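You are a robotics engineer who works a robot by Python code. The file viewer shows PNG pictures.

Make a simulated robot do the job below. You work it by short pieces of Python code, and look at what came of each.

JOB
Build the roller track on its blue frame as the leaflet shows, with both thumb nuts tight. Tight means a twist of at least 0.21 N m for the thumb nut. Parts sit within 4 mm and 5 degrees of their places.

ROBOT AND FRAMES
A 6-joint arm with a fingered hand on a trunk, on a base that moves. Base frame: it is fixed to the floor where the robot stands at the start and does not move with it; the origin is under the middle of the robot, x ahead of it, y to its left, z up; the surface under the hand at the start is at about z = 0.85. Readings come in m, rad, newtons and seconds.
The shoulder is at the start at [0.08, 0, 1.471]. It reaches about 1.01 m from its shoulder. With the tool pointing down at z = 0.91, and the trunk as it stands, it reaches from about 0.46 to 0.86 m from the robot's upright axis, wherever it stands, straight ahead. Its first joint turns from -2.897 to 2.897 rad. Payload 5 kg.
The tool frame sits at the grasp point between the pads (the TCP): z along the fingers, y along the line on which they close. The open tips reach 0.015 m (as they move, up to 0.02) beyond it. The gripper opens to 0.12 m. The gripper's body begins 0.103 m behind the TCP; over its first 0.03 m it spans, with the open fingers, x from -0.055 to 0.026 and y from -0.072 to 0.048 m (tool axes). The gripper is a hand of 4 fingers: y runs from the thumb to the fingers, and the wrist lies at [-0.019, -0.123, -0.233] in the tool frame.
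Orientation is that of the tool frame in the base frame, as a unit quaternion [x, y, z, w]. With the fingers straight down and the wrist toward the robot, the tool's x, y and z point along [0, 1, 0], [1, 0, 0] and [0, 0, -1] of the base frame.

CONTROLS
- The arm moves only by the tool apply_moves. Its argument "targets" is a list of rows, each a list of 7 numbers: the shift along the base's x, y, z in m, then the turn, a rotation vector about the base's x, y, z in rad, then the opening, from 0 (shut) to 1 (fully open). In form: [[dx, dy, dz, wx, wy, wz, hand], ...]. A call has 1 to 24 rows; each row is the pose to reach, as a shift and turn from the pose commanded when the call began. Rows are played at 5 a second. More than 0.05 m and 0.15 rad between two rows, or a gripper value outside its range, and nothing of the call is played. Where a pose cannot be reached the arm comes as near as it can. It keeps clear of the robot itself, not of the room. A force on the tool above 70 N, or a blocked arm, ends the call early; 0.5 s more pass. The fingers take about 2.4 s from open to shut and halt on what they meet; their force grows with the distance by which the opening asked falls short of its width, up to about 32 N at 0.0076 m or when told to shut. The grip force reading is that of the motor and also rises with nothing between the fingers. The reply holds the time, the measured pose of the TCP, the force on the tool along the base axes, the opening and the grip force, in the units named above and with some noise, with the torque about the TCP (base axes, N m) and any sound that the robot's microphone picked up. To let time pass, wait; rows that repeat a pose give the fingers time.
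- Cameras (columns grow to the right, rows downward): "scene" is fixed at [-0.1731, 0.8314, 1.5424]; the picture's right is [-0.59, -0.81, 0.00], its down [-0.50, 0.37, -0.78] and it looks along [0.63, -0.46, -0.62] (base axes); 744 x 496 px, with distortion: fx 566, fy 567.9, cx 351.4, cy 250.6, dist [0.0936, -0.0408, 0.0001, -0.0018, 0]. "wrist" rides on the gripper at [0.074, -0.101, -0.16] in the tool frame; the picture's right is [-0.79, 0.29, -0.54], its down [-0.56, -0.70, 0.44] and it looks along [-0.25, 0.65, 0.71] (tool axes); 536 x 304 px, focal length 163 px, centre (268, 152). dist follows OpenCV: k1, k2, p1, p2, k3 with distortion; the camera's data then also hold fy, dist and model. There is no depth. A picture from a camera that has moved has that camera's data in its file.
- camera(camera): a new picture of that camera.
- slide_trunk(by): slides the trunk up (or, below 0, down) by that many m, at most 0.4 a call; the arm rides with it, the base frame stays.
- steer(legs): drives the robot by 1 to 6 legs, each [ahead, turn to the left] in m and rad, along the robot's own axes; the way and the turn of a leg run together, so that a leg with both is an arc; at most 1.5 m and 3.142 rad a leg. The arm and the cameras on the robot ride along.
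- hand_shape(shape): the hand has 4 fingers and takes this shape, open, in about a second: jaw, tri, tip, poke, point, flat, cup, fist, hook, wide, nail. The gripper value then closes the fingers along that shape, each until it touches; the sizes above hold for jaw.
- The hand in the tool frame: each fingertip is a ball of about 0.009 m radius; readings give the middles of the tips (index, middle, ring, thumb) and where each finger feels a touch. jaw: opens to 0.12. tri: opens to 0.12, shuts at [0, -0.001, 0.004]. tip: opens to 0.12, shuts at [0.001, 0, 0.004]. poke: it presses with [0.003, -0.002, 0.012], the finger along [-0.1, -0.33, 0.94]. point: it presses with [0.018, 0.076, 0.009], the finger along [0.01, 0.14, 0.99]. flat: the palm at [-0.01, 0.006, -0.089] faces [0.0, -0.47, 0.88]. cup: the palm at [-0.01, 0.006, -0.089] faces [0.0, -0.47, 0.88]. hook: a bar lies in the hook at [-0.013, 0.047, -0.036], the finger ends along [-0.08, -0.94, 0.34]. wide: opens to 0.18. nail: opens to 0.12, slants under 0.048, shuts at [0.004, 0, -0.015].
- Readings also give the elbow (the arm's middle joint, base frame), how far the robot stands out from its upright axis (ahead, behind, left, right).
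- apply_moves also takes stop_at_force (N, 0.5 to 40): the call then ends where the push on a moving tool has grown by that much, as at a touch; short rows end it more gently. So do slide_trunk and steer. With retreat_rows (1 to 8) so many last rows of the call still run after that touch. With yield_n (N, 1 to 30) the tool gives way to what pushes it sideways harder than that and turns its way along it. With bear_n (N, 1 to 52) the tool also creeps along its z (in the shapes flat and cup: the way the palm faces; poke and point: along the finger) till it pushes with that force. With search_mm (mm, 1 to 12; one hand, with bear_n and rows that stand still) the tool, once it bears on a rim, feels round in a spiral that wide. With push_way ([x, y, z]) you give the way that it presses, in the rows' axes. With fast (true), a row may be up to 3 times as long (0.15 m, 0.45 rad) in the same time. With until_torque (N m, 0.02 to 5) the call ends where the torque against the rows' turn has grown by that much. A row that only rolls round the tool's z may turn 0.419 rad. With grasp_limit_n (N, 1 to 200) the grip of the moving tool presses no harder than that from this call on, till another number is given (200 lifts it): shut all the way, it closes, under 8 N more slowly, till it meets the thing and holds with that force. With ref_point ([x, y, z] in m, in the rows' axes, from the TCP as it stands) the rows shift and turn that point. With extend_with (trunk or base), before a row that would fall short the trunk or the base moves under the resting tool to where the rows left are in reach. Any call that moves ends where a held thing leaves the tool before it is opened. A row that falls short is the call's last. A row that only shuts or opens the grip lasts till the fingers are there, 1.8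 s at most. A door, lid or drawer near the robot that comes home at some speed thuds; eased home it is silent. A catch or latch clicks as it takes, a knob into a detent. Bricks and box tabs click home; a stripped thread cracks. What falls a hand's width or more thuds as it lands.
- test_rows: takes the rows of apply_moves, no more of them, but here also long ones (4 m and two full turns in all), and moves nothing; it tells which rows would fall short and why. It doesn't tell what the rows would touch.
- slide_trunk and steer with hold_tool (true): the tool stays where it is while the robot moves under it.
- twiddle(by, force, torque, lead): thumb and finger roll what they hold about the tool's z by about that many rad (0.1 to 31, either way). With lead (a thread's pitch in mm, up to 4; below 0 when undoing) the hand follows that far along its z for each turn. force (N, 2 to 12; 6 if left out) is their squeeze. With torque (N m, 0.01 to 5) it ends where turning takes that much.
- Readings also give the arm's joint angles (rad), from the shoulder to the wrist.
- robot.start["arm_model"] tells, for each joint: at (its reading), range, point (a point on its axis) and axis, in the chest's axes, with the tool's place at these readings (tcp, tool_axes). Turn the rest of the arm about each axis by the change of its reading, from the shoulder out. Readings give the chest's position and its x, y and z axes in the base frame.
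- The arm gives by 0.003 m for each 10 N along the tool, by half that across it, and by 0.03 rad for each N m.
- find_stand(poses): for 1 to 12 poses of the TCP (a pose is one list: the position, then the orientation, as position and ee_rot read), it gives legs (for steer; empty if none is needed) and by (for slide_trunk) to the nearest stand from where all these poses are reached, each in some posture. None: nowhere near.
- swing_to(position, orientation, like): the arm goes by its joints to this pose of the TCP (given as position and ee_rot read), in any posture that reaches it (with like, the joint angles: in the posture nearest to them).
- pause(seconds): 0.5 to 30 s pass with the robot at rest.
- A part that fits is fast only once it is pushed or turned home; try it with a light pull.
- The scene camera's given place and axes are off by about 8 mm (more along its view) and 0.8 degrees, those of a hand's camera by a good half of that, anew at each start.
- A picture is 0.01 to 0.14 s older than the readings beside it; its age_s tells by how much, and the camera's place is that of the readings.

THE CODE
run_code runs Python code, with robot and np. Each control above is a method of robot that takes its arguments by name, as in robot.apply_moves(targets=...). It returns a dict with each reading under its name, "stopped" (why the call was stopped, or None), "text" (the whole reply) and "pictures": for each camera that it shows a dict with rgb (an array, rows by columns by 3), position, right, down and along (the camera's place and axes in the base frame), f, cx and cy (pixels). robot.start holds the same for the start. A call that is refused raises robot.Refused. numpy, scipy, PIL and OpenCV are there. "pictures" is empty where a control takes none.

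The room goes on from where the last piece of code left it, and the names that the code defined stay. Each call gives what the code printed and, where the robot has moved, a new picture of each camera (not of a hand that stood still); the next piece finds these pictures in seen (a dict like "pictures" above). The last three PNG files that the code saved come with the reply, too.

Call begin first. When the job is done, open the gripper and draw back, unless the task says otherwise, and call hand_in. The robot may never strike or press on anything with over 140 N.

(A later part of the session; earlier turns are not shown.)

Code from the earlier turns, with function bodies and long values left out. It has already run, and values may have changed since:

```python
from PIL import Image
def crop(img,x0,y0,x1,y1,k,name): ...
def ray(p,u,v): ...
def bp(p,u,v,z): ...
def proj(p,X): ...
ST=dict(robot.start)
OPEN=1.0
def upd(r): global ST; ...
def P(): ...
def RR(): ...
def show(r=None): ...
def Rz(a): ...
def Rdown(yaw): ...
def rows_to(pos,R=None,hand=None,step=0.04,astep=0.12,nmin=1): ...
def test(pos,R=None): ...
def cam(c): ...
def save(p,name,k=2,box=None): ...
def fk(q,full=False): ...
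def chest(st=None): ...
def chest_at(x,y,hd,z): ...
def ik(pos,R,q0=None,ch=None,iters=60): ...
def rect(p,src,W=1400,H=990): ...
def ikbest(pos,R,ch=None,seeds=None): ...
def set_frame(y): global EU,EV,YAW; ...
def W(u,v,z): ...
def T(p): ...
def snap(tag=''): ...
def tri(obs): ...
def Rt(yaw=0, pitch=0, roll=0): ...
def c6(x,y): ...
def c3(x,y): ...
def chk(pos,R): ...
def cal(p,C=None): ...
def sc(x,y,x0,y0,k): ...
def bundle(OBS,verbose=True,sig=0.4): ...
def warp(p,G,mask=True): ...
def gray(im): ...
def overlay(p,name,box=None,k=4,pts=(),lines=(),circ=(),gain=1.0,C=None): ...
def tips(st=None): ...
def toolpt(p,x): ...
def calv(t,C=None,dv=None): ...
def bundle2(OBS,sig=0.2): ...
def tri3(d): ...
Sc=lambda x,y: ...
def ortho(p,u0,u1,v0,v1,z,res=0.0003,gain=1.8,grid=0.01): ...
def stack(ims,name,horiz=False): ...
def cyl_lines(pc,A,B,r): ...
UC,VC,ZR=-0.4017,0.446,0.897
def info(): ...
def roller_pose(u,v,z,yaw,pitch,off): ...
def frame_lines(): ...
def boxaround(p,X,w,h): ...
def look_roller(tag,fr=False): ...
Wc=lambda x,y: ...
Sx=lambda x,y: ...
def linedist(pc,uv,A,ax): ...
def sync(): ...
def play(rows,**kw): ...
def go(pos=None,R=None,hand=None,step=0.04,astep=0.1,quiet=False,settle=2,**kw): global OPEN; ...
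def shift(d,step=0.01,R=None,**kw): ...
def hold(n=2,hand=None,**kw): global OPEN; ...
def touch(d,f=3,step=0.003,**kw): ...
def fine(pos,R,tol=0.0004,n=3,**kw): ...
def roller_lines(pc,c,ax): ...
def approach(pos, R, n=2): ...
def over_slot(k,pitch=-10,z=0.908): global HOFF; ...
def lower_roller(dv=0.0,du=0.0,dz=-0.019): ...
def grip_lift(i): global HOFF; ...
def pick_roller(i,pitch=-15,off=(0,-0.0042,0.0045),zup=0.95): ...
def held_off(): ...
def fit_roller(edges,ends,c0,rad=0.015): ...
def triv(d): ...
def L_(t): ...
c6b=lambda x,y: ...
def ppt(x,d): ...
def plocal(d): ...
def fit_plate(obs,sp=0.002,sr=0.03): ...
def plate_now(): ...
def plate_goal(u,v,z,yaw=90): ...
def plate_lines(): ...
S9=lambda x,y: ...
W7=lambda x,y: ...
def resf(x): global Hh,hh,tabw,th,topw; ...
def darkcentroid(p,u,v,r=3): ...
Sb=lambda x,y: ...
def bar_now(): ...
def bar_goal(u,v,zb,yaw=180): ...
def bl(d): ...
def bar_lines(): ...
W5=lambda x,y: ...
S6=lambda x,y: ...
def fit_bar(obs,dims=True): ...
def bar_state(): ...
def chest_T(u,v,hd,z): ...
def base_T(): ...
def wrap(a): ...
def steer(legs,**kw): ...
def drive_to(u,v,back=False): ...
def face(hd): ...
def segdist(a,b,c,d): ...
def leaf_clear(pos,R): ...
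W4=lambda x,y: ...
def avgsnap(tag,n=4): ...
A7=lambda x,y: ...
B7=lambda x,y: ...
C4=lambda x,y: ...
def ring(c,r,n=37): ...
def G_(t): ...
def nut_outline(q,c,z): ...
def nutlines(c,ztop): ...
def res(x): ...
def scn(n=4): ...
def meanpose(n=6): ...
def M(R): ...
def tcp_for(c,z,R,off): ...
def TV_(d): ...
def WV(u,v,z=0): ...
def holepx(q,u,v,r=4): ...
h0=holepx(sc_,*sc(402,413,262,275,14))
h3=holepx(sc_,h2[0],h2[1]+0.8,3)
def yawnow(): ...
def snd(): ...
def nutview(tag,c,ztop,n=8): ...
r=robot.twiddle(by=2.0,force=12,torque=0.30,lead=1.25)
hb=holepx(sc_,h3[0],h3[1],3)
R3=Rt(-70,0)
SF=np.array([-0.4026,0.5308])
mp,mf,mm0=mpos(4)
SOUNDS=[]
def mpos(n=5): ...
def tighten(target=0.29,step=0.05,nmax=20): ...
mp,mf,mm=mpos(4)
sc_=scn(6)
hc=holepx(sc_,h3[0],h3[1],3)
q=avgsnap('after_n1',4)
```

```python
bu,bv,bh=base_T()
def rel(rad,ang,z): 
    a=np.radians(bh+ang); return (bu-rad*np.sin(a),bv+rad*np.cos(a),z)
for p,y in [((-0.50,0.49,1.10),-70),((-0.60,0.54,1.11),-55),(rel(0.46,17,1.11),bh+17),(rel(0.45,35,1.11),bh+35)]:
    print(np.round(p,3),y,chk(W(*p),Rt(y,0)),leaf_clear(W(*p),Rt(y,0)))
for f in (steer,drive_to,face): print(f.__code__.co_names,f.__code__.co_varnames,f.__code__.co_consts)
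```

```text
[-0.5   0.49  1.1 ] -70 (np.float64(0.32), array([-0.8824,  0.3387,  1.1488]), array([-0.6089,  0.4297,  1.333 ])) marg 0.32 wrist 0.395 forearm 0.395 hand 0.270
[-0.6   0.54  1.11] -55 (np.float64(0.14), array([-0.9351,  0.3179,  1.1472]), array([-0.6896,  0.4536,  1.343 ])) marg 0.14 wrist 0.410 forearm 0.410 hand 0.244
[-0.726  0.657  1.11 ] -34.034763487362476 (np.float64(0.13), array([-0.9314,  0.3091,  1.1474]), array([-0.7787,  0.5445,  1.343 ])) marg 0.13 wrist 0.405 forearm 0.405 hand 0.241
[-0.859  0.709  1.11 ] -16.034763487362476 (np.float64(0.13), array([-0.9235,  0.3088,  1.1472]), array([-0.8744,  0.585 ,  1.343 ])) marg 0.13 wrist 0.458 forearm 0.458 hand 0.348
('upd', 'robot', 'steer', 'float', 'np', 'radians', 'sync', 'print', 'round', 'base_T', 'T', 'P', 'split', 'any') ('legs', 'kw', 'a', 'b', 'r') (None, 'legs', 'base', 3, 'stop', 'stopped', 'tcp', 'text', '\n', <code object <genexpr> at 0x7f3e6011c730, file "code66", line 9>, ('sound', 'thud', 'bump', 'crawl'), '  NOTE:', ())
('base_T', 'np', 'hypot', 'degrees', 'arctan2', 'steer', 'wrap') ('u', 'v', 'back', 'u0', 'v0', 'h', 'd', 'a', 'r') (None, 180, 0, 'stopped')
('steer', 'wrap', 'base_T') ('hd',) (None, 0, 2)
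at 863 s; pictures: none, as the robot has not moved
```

```python
for p,y in [((-0.48,0.49,1.09),-72),((-0.59,0.55,1.10),-55),(rel(0.47,17,1.105),bh+17),(rel(0.46,35,1.105),bh+35)]:
    go(W(*p),Rt(y,0),quiet=True); print(np.round(T(P()),3),ST['stopped'],ST['stands out'])
face(0)
steer([[-0.40,0]])
print(base_T())
```

```text
[-0.481  0.491  1.091] None [0.588, 0.296, 0.338, 0.338]
[-0.592  0.55   1.1  ] None [0.54, 0.296, 0.338, 0.338]
[-0.723  0.664  1.105] None [0.506, 0.296, 0.338, 0.338]
[-0.857  0.718  1.106] None [0.441, 0.296, 0.338, 0.338]
base [-0.984  0.275  0.531] stop None tcp [-1.2503  0.6498  1.1073]
base [-0.98  -0.124  0.36 ] stop None tcp [-1.2476  0.2504  1.1058]
(np.float64(-0.9798156615343169), np.float64(-0.12383936939466803), np.float64(0.3595507358723644))
at 876 s; pictures: scene, wrist
```

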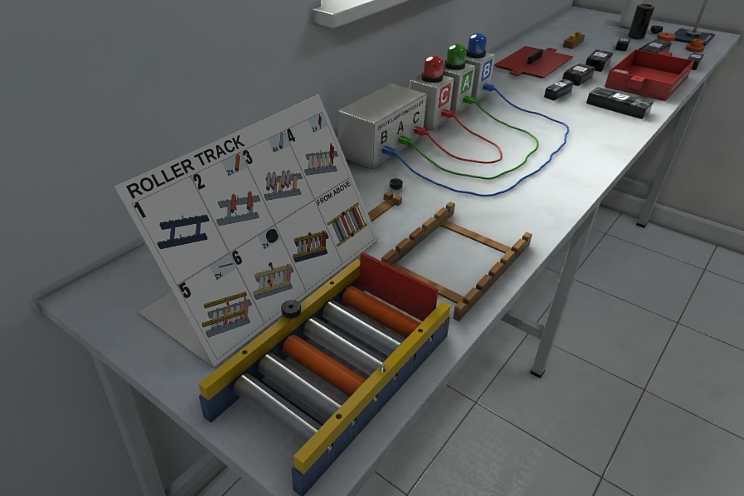

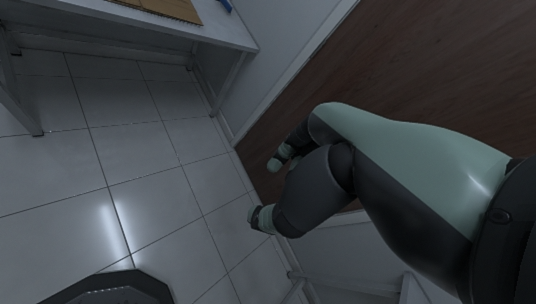

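```python
face(-90)
drive_to(-0.35,-0.11)
drive_to(-0.01,-0.05)
print(base_T(), T(P()))
```

```text
base [ -0.978  -0.122 -90.512] stop None tcp [-0.6023  0.1352  1.1056]
base [ -0.979  -0.123 -89.022] stop None tcp [-0.6103  0.1481  1.1062]
base [ -0.351  -0.115 -89.538] stop None tcp [0.0218 0.1533 1.1066]
base [ -0.353  -0.115 -79.453] stop None tcp [-0.0307  0.2145  1.1053]
base [ -0.012  -0.05  -78.709] stop None tcp [0.3063 0.2825 1.1067]
(np.float64(-0.0123742821586743), np.float64(-0.05025949801835983), np.float64(-78.70862499218124)) [0.3063 0.2825 1.1067]
at 890 s; pictures: scene, wrist
```

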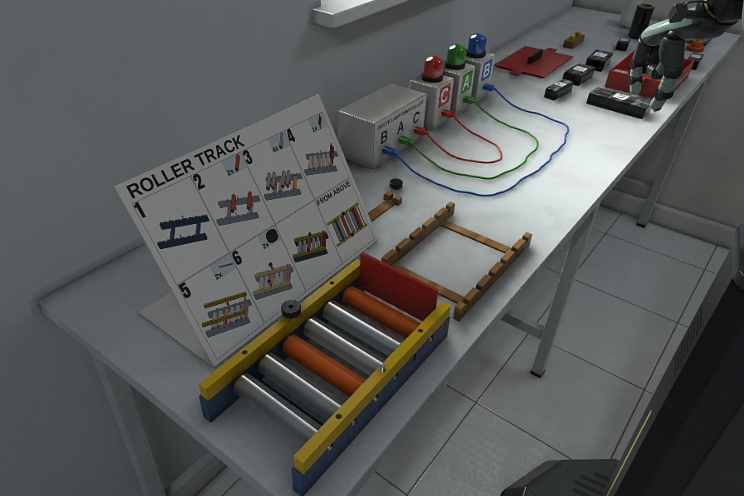

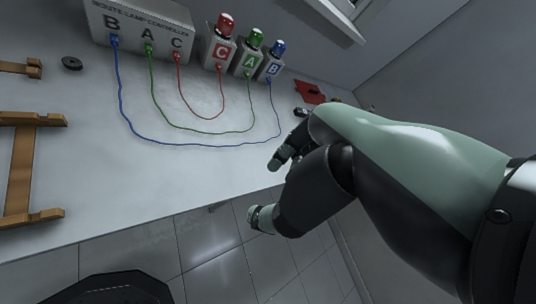

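```python
face(-15)
N2=np.array([0.0975,0.6805])
for p,y in [((-0.05,0.50,1.08),5),((N2[0],0.62,1.02),-10),((N2[0],N2[1],0.99),-10),((N2[0],N2[1],0.869),-10),((N2[0],N2[1],0.869),30),((UC,0.36,0.94),30),((UC,0.36,0.94),-10),((UC,0.36,0.94),60)]:
    print(p,y,chk(W(*p),Rt(y,0)))
for p,y in [((-0.05,0.50,1.08),5),((N2[0]-0.02,0.60,1.03),-10),((N2[0],N2[1]-0.02,0.99),-10)]:
    go(W(*p),Rt(y,0),quiet=True); print(np.round(T(P()),3),ST['stopped'])
hold(3,hand=0.36); sync()
q=avgsnap('n2_a',5)
overlay(q,'a.png',box=(170,100,350,250),k=5,pts=[W(*N2,0.869)],gain=2)
sc_=scn(4)
overlay(sc_,'b.png',box=(320,80,480,230),k=6,pts=[W(*N2,0.869)],gain=2)
```

```text
base [ -0.011  -0.051 -14.079] stop None tcp [-0.1753  0.3777  1.1063]
(-0.05, 0.5, 1.08) 5 (np.float64(0.42), array([0.0041, 0.0796, 1.1498]), array([-0.0199,  0.3792,  1.313 ]))
(np.float64(0.0975), 0.62, 1.02) -10 (np.float64(0.73), array([0.0345, 0.1687, 1.1725]), array([0.0953, 0.4956, 1.253 ]))
(np.float64(0.0975), np.float64(0.6805), 0.99) -10 (np.float64(0.89), array([0.0399, 0.2196, 1.1957]), array([0.0953, 0.5561, 1.223 ]))
(np.float64(0.0975), np.float64(0.6805), 0.869) -10 (np.float64(0.91), array([0.0422, 0.2339, 1.2039]), array([0.0953, 0.5561, 1.102 ]))
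(np.float64(0.0975), np.float64(0.6805), 0.869) 30 (np.float64(0.56), array([0.087 , 0.2888, 1.2507]), array([0.1758, 0.5838, 1.102 ]))
(-0.4017, 0.36, 0.94) 30 (np.float64(0.85), array([-0.0451,  0.0656,  1.1518]), array([-0.3234,  0.2633,  1.173 ]))
(-0.4017, 0.36, 0.94) -10 (np.float64(0.5), array([-0.0986,  0.0816,  1.1644]), array([-0.4039,  0.2356,  1.173 ]))
(-0.4017, 0.36, 0.94) 60 (np.float64(0.89), array([-0.0416,  0.0765,  1.1525]), array([-0.2855,  0.3154,  1.173 ]))
[-0.052  0.499  1.078] None
[0.076 0.601 1.031] None
[0.098 0.661 0.991] None
at 900 s; pictures: scene, wrist, a.png, b.png
```

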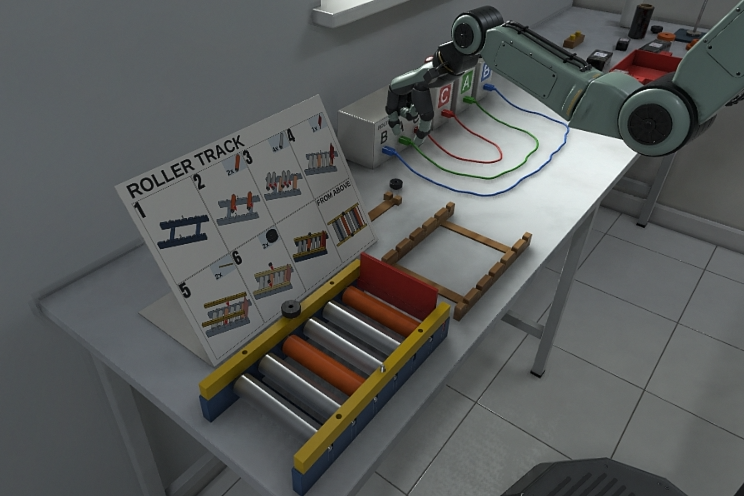

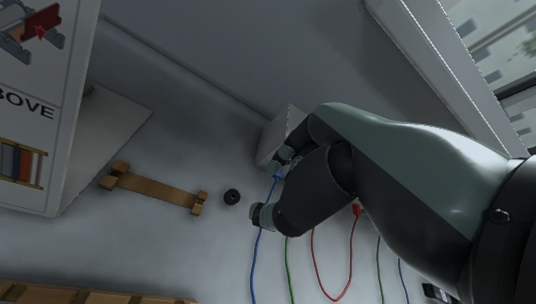

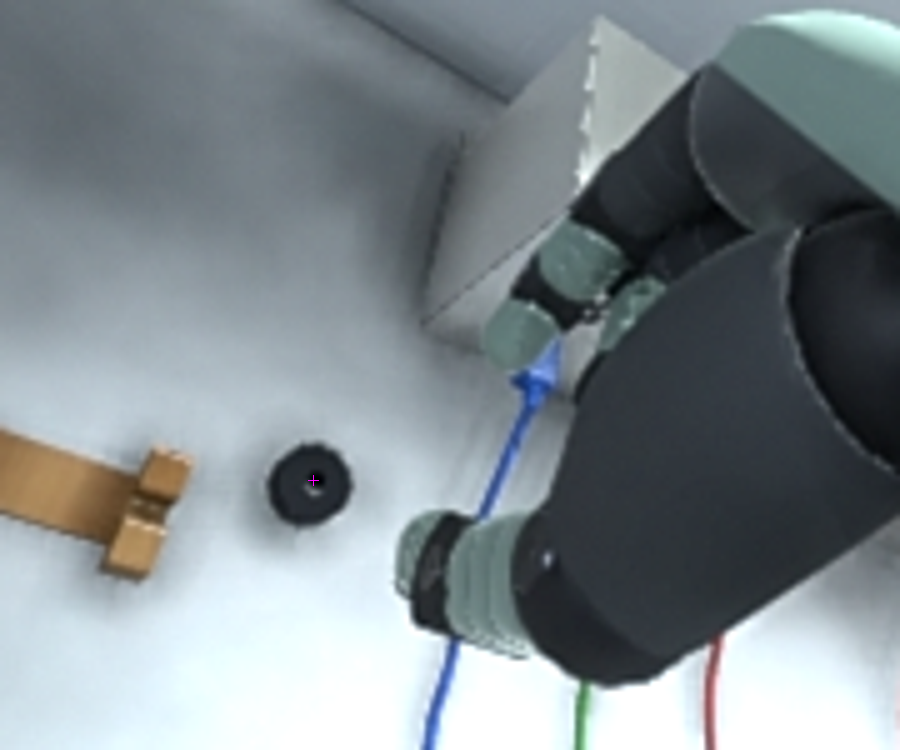

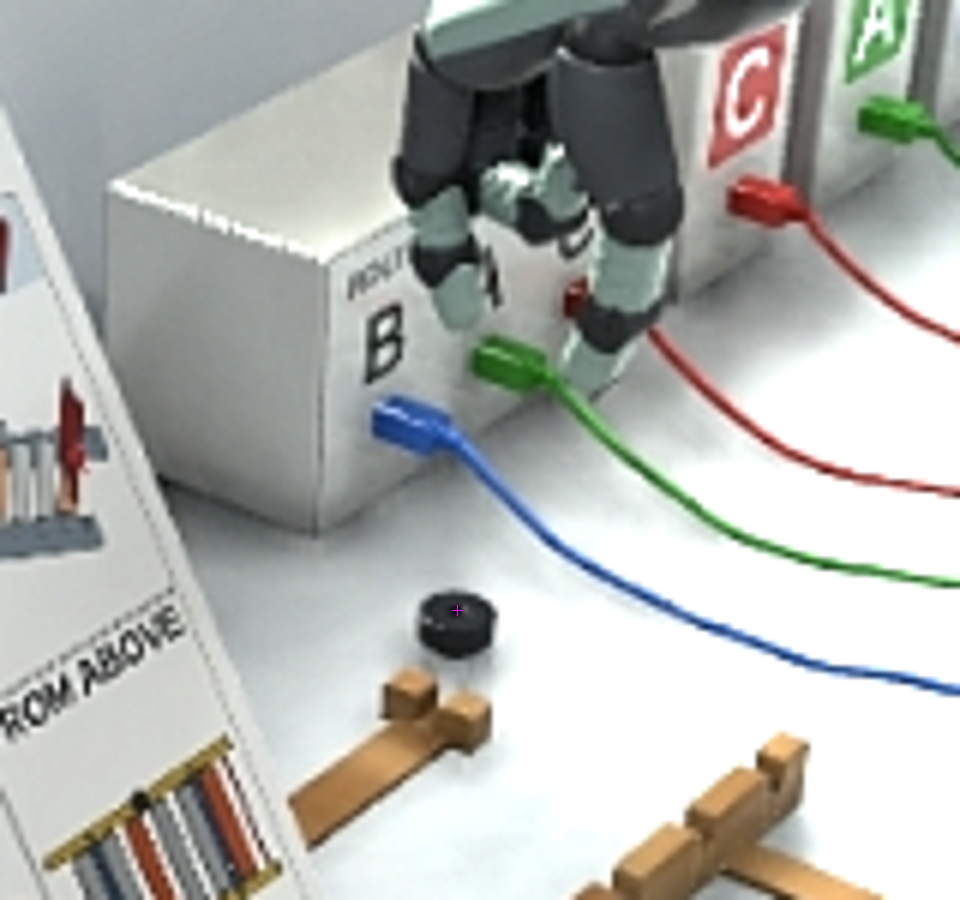

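```python
R4=Rt(-5,0)
go(W(N2[0],N2[1],0.95),R4,step=0.015,quiet=True)
go(W(N2[0],N2[1],0.905),R4,step=0.01,quiet=True); hold(2); sync(); info()
q=avgsnap('n2_b',8)
im=nut_outline(q,N2,0.870); im.resize((900,900),Image.BICUBIC).save('a.png')
overlay(q,'c.png',box=(225,160,290,220),k=14,pts=[W(*N2,0.870)],gain=2.5)
sc_=scn(4)
overlay(sc_,'b.png',box=(340,110,460,220),k=8,pts=[W(*N2,0.870)],gain=2)
```

```text
T [0.0971 0.6801 0.902 ] F [-0.1747  0.219   0.08  ] M [0.0086 0.0287 0.02  ] w 0.0443 g 0.0 touch None stop None {}
at 904 s; pictures: scene, wrist, a.png, c.png, b.png
```

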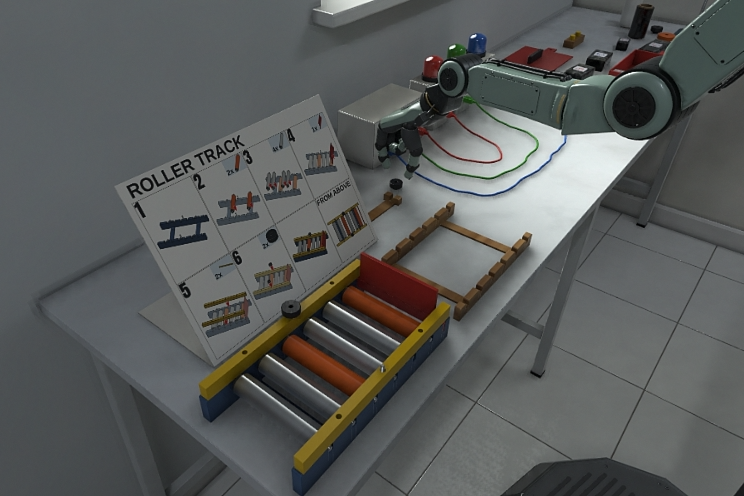

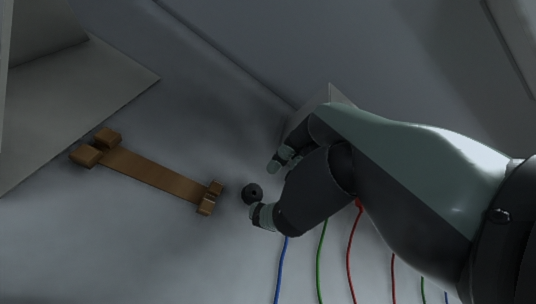

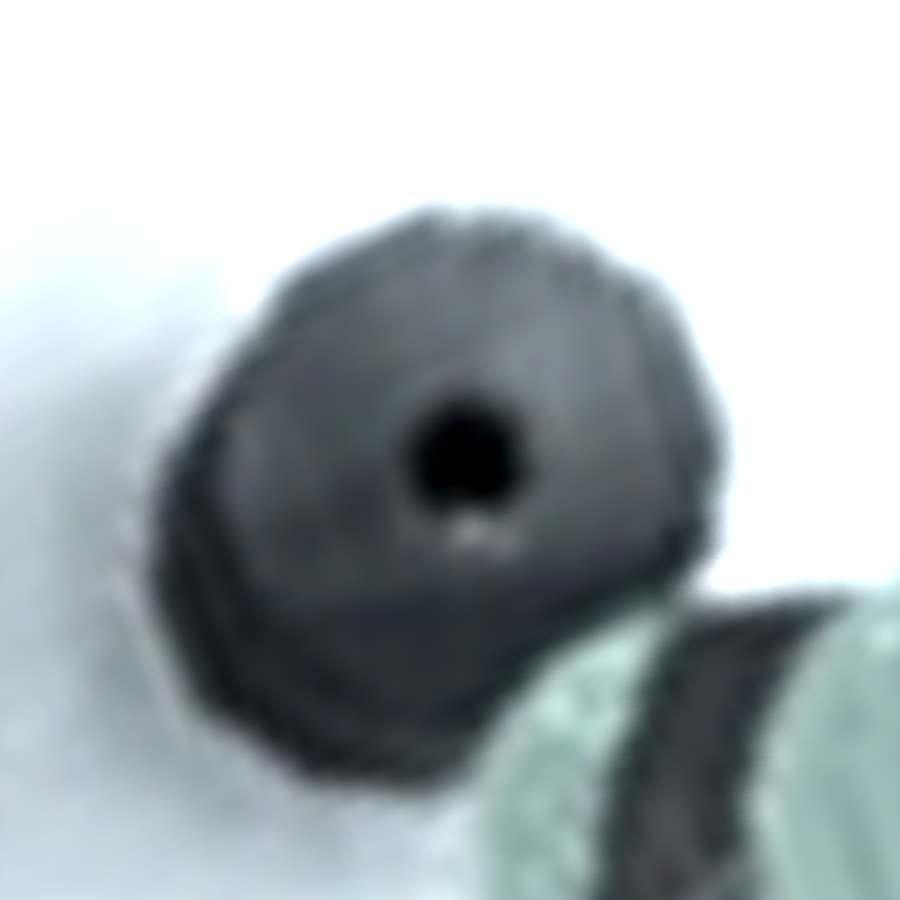

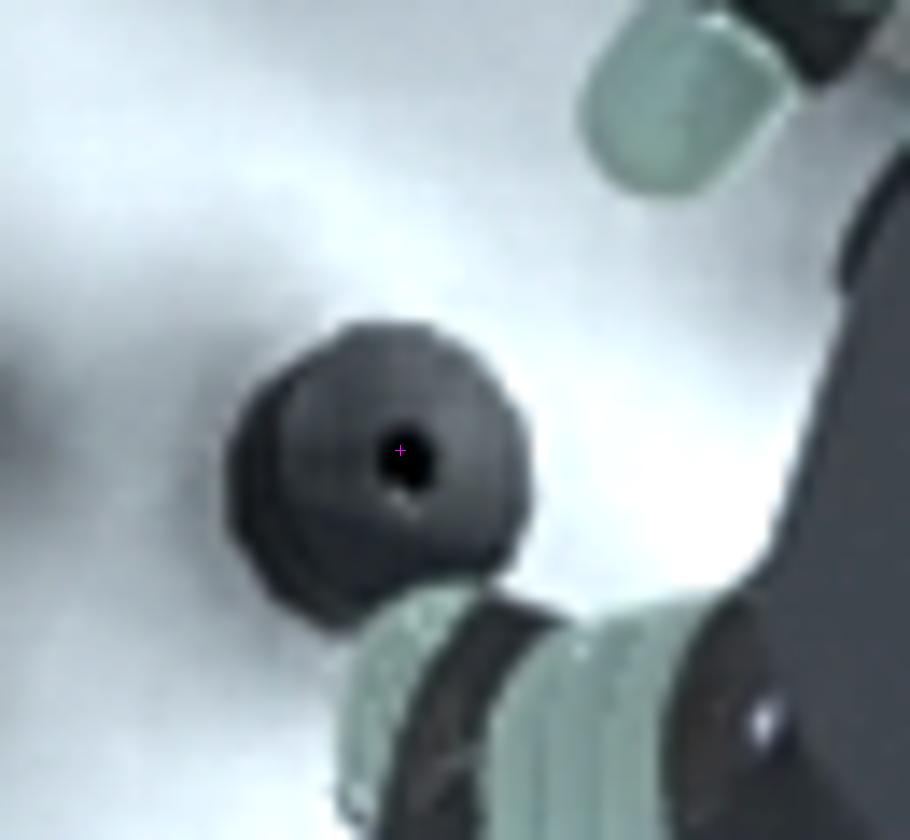

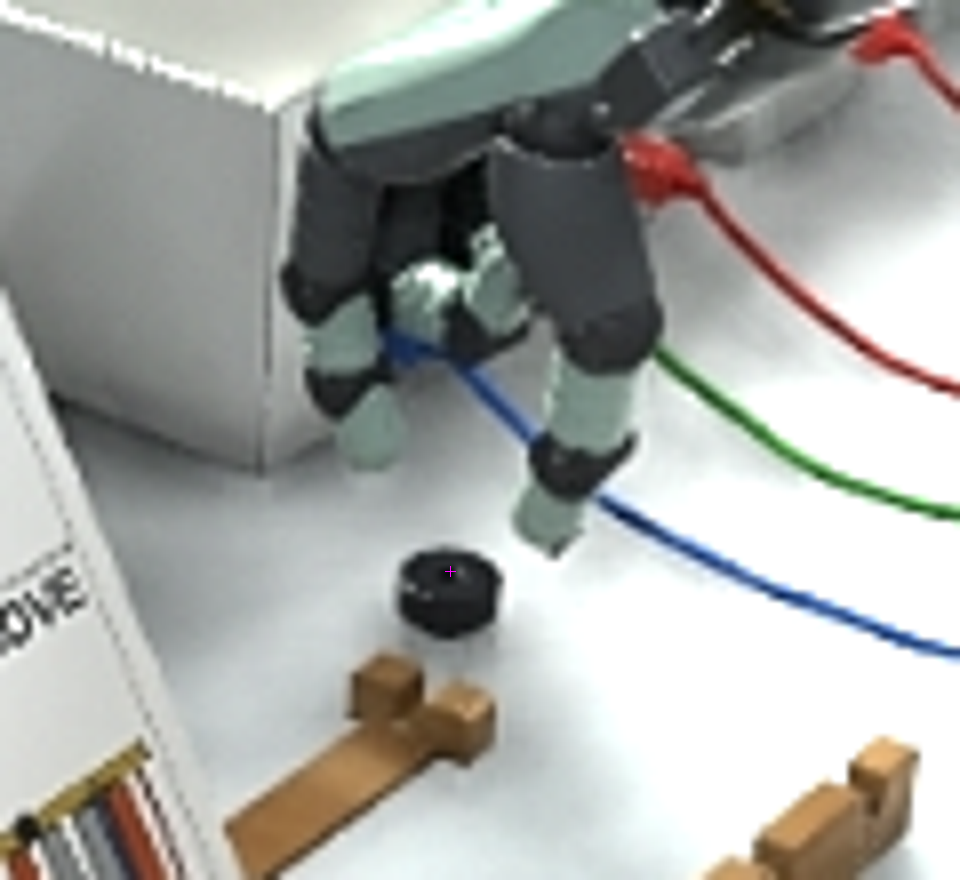

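```python
N2=np.array([0.0969,0.6802])
tg=W(N2[0],N2[1]+0.001,0.8715)
go(W(N2[0],N2[1]+0.001,0.885),R4,step=0.005,quiet=True); hold(2); sync()
go(tg,R4,step=0.003,quiet=True,stop_at_force=3); hold(2); sync()
approach(W(N2[0],N2[1]+0.001,0.8698),R4)
mp,mf,mm=mpos(3); print(T(mp),mf,ST.get('touch'))
q=avgsnap('n2_c',8)
overlay(q,'c.png',box=(230,160,295,220),k=14,pts=[W(*N2,0.870),tips()[0],tips()[3]],gain=3)
sc_=scn(4)
overlay(sc_,'b.png',box=(355,140,435,220),k=11,pts=[W(*N2,0.870)],gain=2)
```

```text
[0.0969 0.6819 0.8696] [-0.1067 -0.03    0.0467] None
at 913 s; pictures: scene, wrist, c.png, b.png
```

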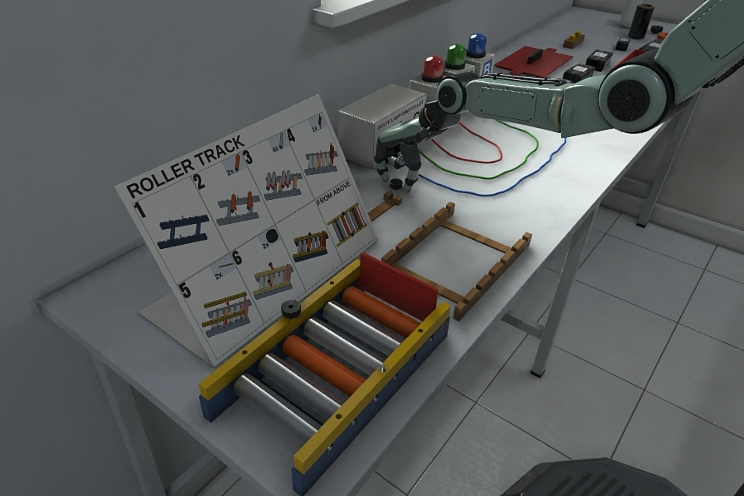

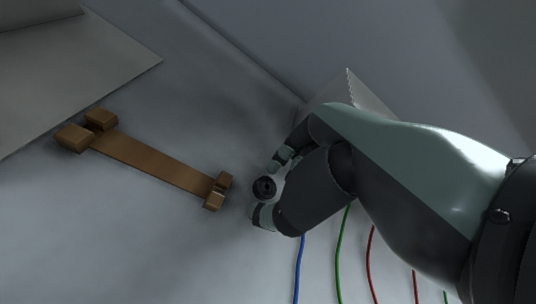

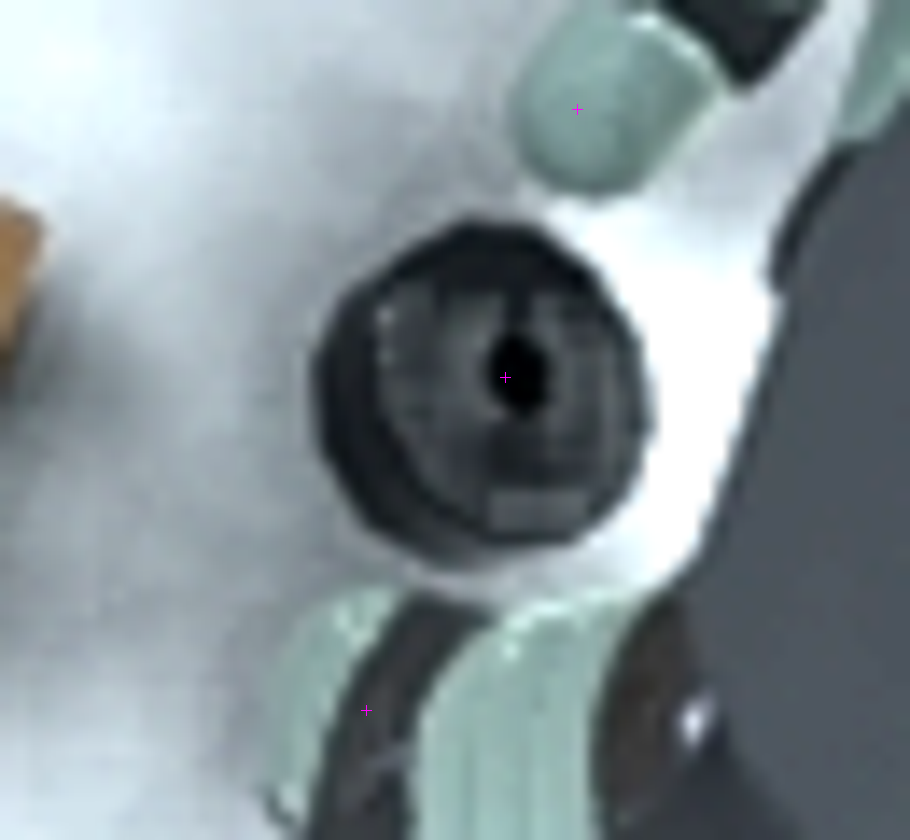

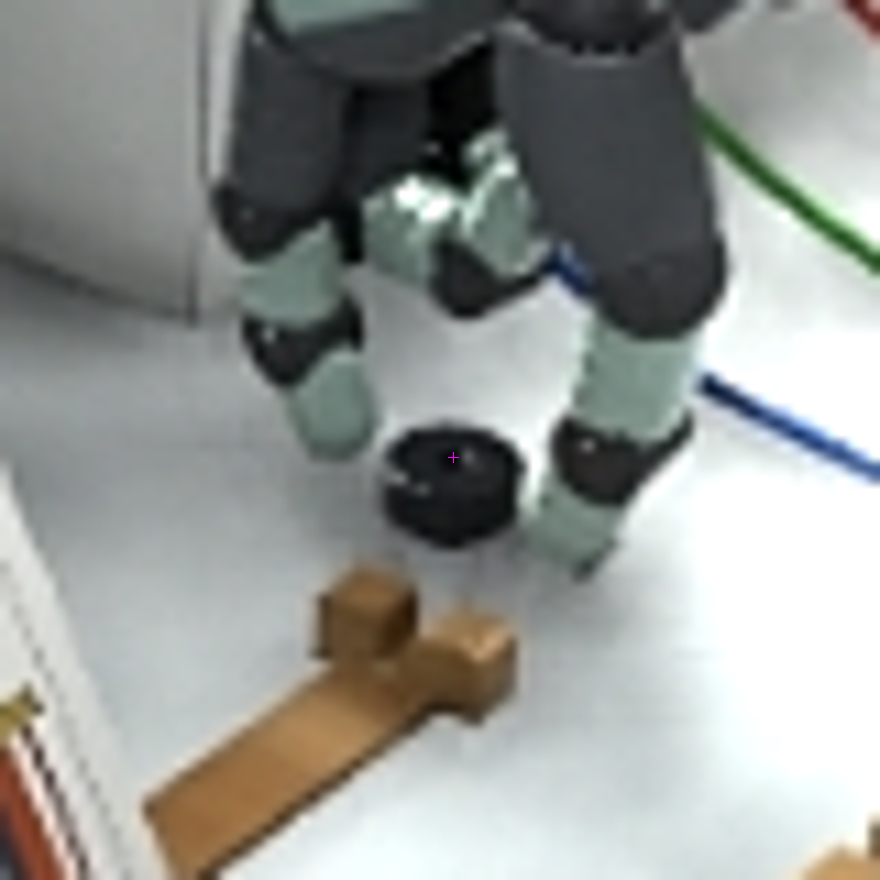

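```python
d=WV(0.0009,-0.0004,0)
play([[d[0],d[1],0,0,0,0,OPEN]]*3); sync()
mp,mf,mm=mpos(2); print(T(mp))
hold(8,hand=0.0,grasp_limit_n=12)
mp,mf,mm=mpos(3); print(T(mp),mf,ST.get('touch'),ST['width'],ST['grip_force'],ST['fingertips']); ZG2=mp[2]
q0=avgsnap('n2_d',6)
overlay(q0,'a.png',box=(230,160,295,220),k=14,gain=3)
sync(); shift([0,0,0.04],step=0.008); hold(2); sync(); info()
q=avgsnap('n2_e',6)
overlay(q,'c.png',box=(230,160,295,220),k=14,gain=3)
sc_=scn(4)
overlay(sc_,'b.png',box=(355,130,435,210),k=11,pts=[W(*N2,0.870)],gain=2)
```

```text
[0.0972 0.6788 0.8701]
[0.0972 0.6788 0.8701] [ 0.0767 -0.06    0.2567] [[0.0018, 0.0119, 0.0051], None, None, [-0.0002, -0.0157, 0.0033]] 0.0221 11.9 [[0.002, 0.0181, 0.0057], [-0.0108, -0.0029, -0.0694], [-0.033, -0.0051, -0.0782], [0.0002, -0.024, 0.0023]]
T [0.0992 0.6808 0.9097] F [-0.0206 -0.2443 -0.33  ] M [ 0.0096 -0.0029 -0.01  ] w 0.0221 g 11.9 touch [[0.0023, 0.0121, 0.0043], None, None, [0.0007, -0.0158, 0.0028]] stop None {}
T [0.0994 0.6809 0.9097] F [ 0.2883 -0.0129 -0.21  ] M [0.0124 0.0067 0.03  ] w 0.0221 g 11.9 touch [[0.0023, 0.0114, 0.0045], None, None, [0.0001, -0.0153, 0.0026]] stop None {}
at 922 s; pictures: scene, wrist, a.png, c.png, b.png
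```

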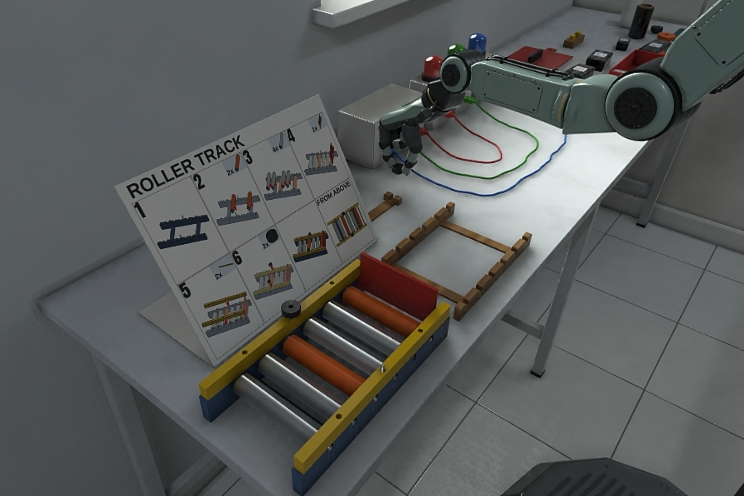

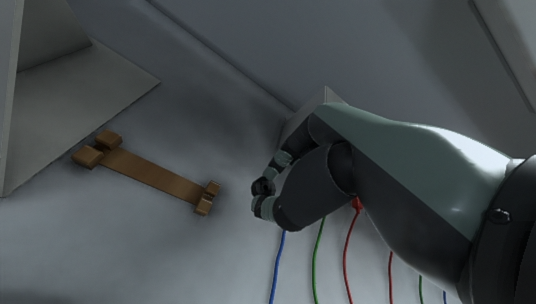

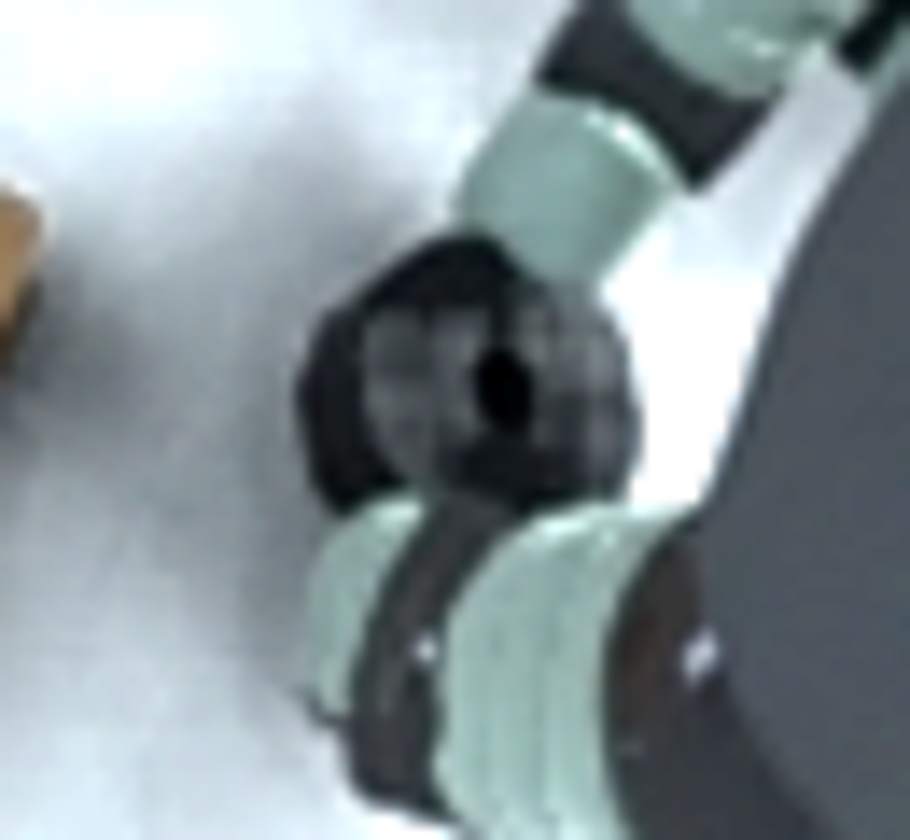

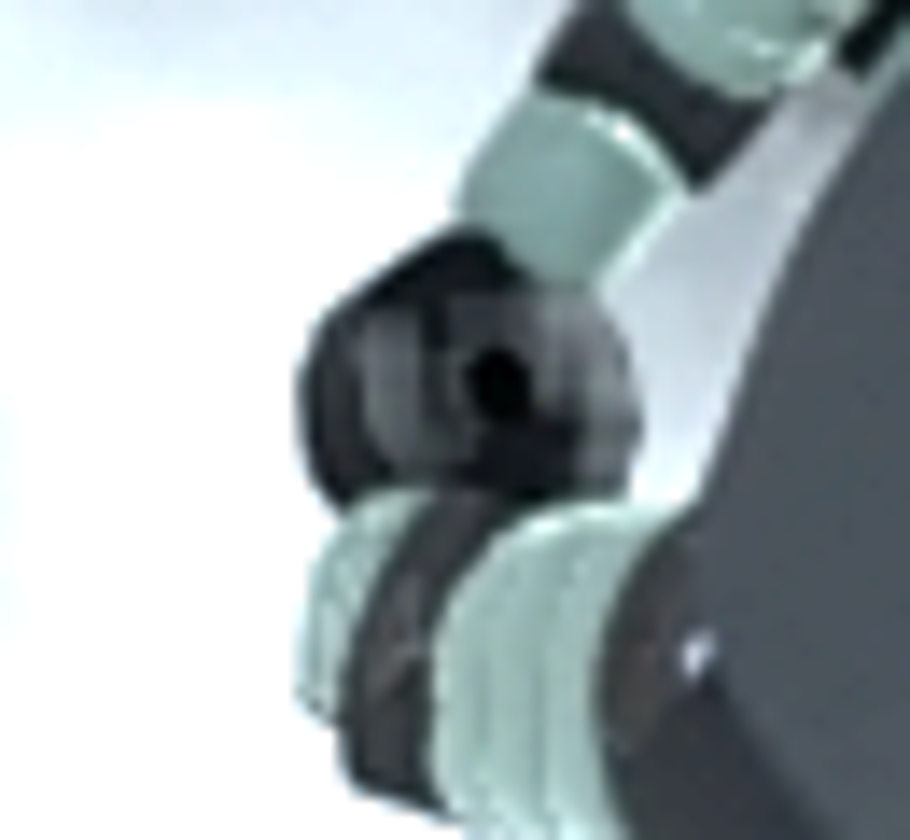

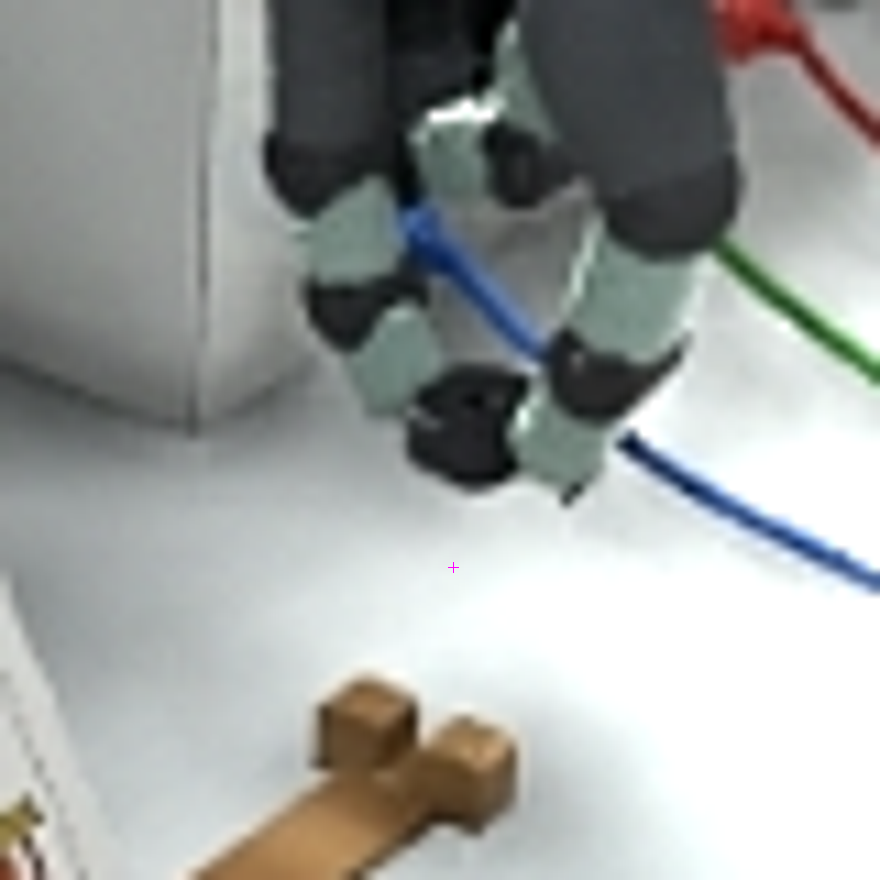

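```python
for p,y in [((0.095,0.66,0.97),-5),((0.05,0.55,1.01),0),((-0.12,0.44,1.02),15),((-0.30,0.38,1.02),30),((UC,0.36,0.995),30)]:
    go(W(*p),Rt(y,0),step=0.025,quiet=True); print(np.round(T(P()),3),ST['width'],ST['stopped'])
SN=np.array([-0.4027,0.3595])
v2={}
for yaw in (0,75,35):
    go(W(*SN,0.984),Rt(yaw,0),quiet=True); hold(2); sync()
    robot.pause(seconds=0.5)
    v2[yaw]=avgsnap('sn%d'%yaw,6); info()
for yaw in v2:
    overlay(v2[yaw],'v%d.png'%yaw,box=(232,182,262,212),k=25,pts=[W(*SN,0.931),W(*SN,0.920)],gain=2.0)
```

```text
[0.094 0.66  0.97 ] 0.0221 None
[0.048 0.551 1.01 ] 0.0221 None
[-0.122  0.439  1.019] 0.0208 None
[-0.301  0.381  1.022] 0.0209 None
[-0.405  0.36   0.995] 0.0201 None
T [-0.404   0.3597  0.9823] F [ 0.0251 -0.091  -0.06  ] M [ 0.0029  0.0096 -0.01  ] w 0.0201 g 12.3 touch [[0.0022, 0.0123, 0.0048], None, None, [-0.0003, -0.016, 0.0045]] stop None {}
T [-0.4015  0.3604  0.986 ] F [-0.1762 -0.031  -0.06  ] M [ 0.    0.   -0.01] w 0.0201 g 11.8 touch [[0.002, 0.0116, 0.0053], None, None, [-0.0003, -0.0157, 0.0042]] stop None {}
T [-0.4038  0.3587  0.9825] F [-0.2011 -0.0444  0.1   ] M [-0.0086 -0.0287  0.    ] w 0.0203 g 12.1 touch [[0.0023, 0.0121, 0.0051], None, None, [0.0004, -0.0166, 0.0048]] stop None {}
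at 946 s; pictures: scene, wrist, v0.png, v75.png, v35.png
```

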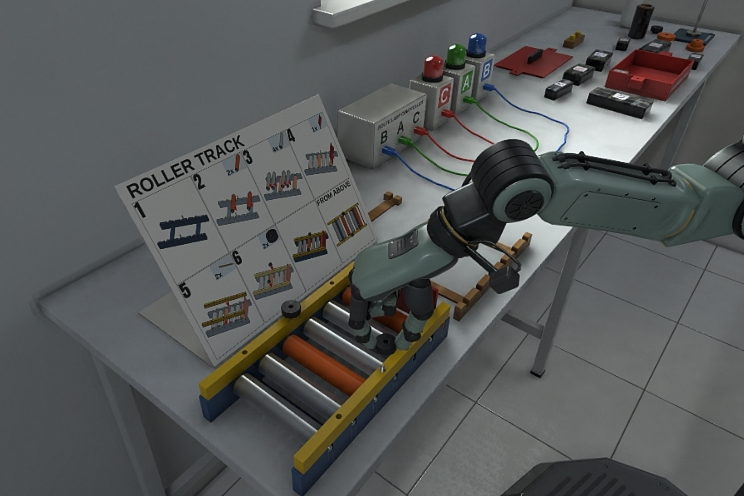

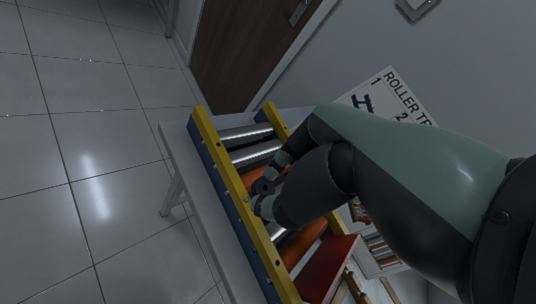

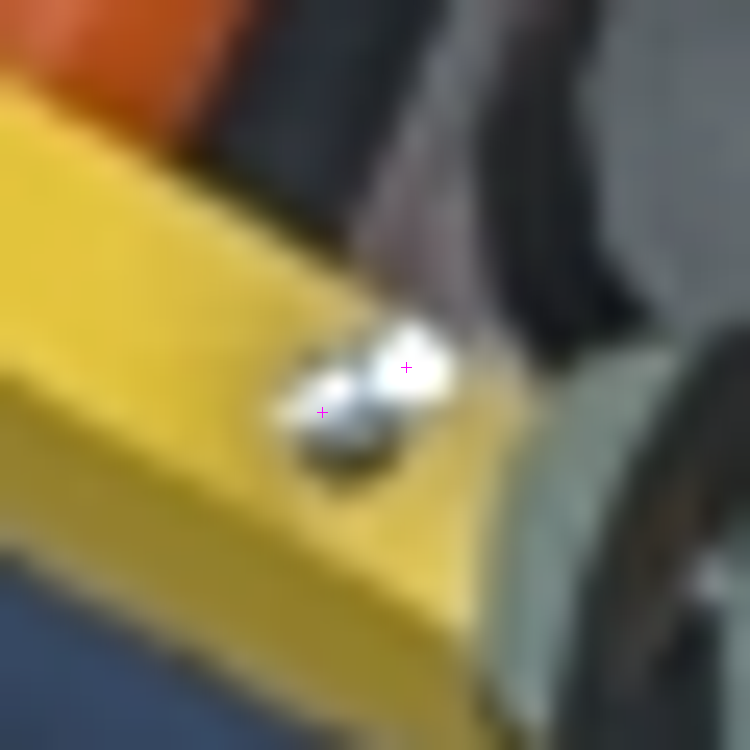

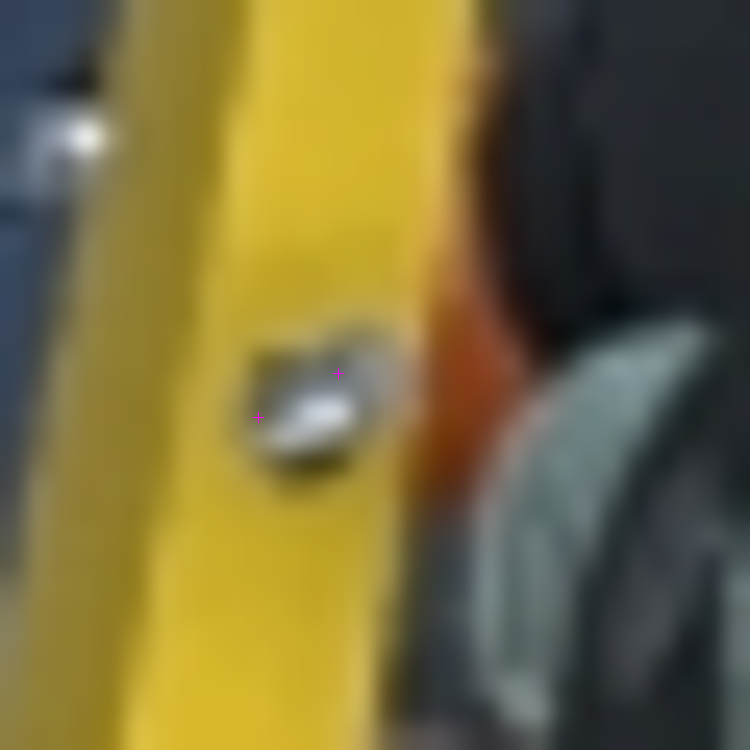

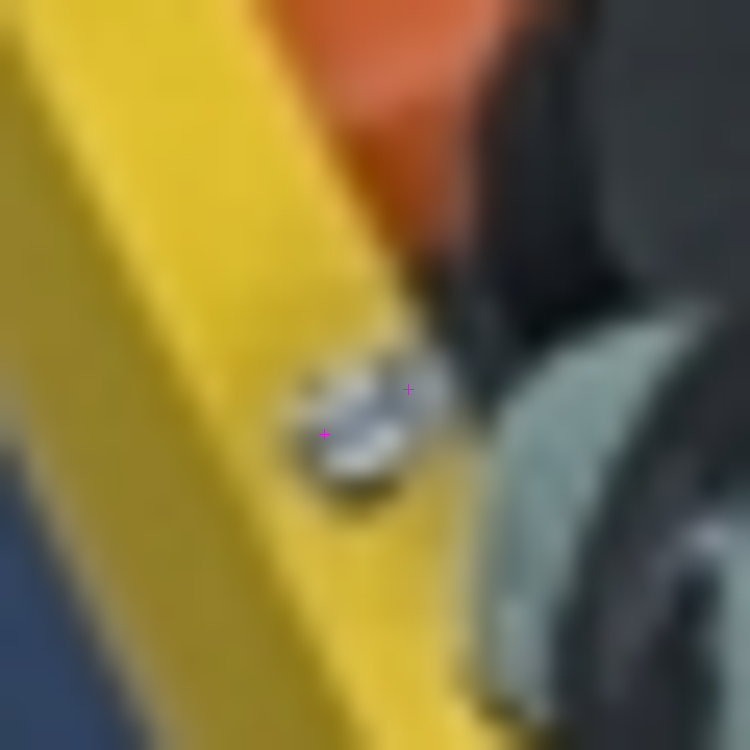

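```python
B=np.array([1.13,0.23])
for yaw,b,t in [(0,(338,415),(412,368)),(75,(297,417),(372,375)),(35,(347,437),(420,393))]:
    pc=cal(v2[yaw]); print(yaw,T(bp(pc,*(np.array(sc(*b,232,182,25))-B),0.920)),T(bp(pc,*(np.array(sc(*t,232,182,25))-B),0.931)))
mp,mf,mm=mpos(3); print(T(mp),ST['fingertips'],ST['touch'])
overlay(v2[35],'c.png',box=(230,160,295,220),k=14,gain=3)
sc_=scn(5); tp=tips()
overlay(sc_,'b.png',box=(350,315,420,385),k=13,pts=[tp[0],tp[3],mp,W(*SN,0.931),W(*SN,0.92)],gain=2.5)
```

```text
0 [-0.4035  0.3593  0.92  ] [-0.4041  0.3591  0.931 ]
75 [-0.4032  0.3601  0.92  ] [-0.403   0.3598  0.931 ]
35 [-0.403   0.3593  0.92  ] [-0.4033  0.3586  0.931 ]
[-0.4038  0.3587  0.9826] [[0.002, 0.0181, 0.0057], [-0.0108, -0.0029, -0.0694], [-0.033, -0.0051, -0.0782], [-0.0006, -0.0236, 0.0045]] [[0.0015, 0.0119, 0.0054], None, None, [0.0005, -0.0161, 0.0046]]
at 947 s; pictures: scene, wrist, c.png, b.png
```

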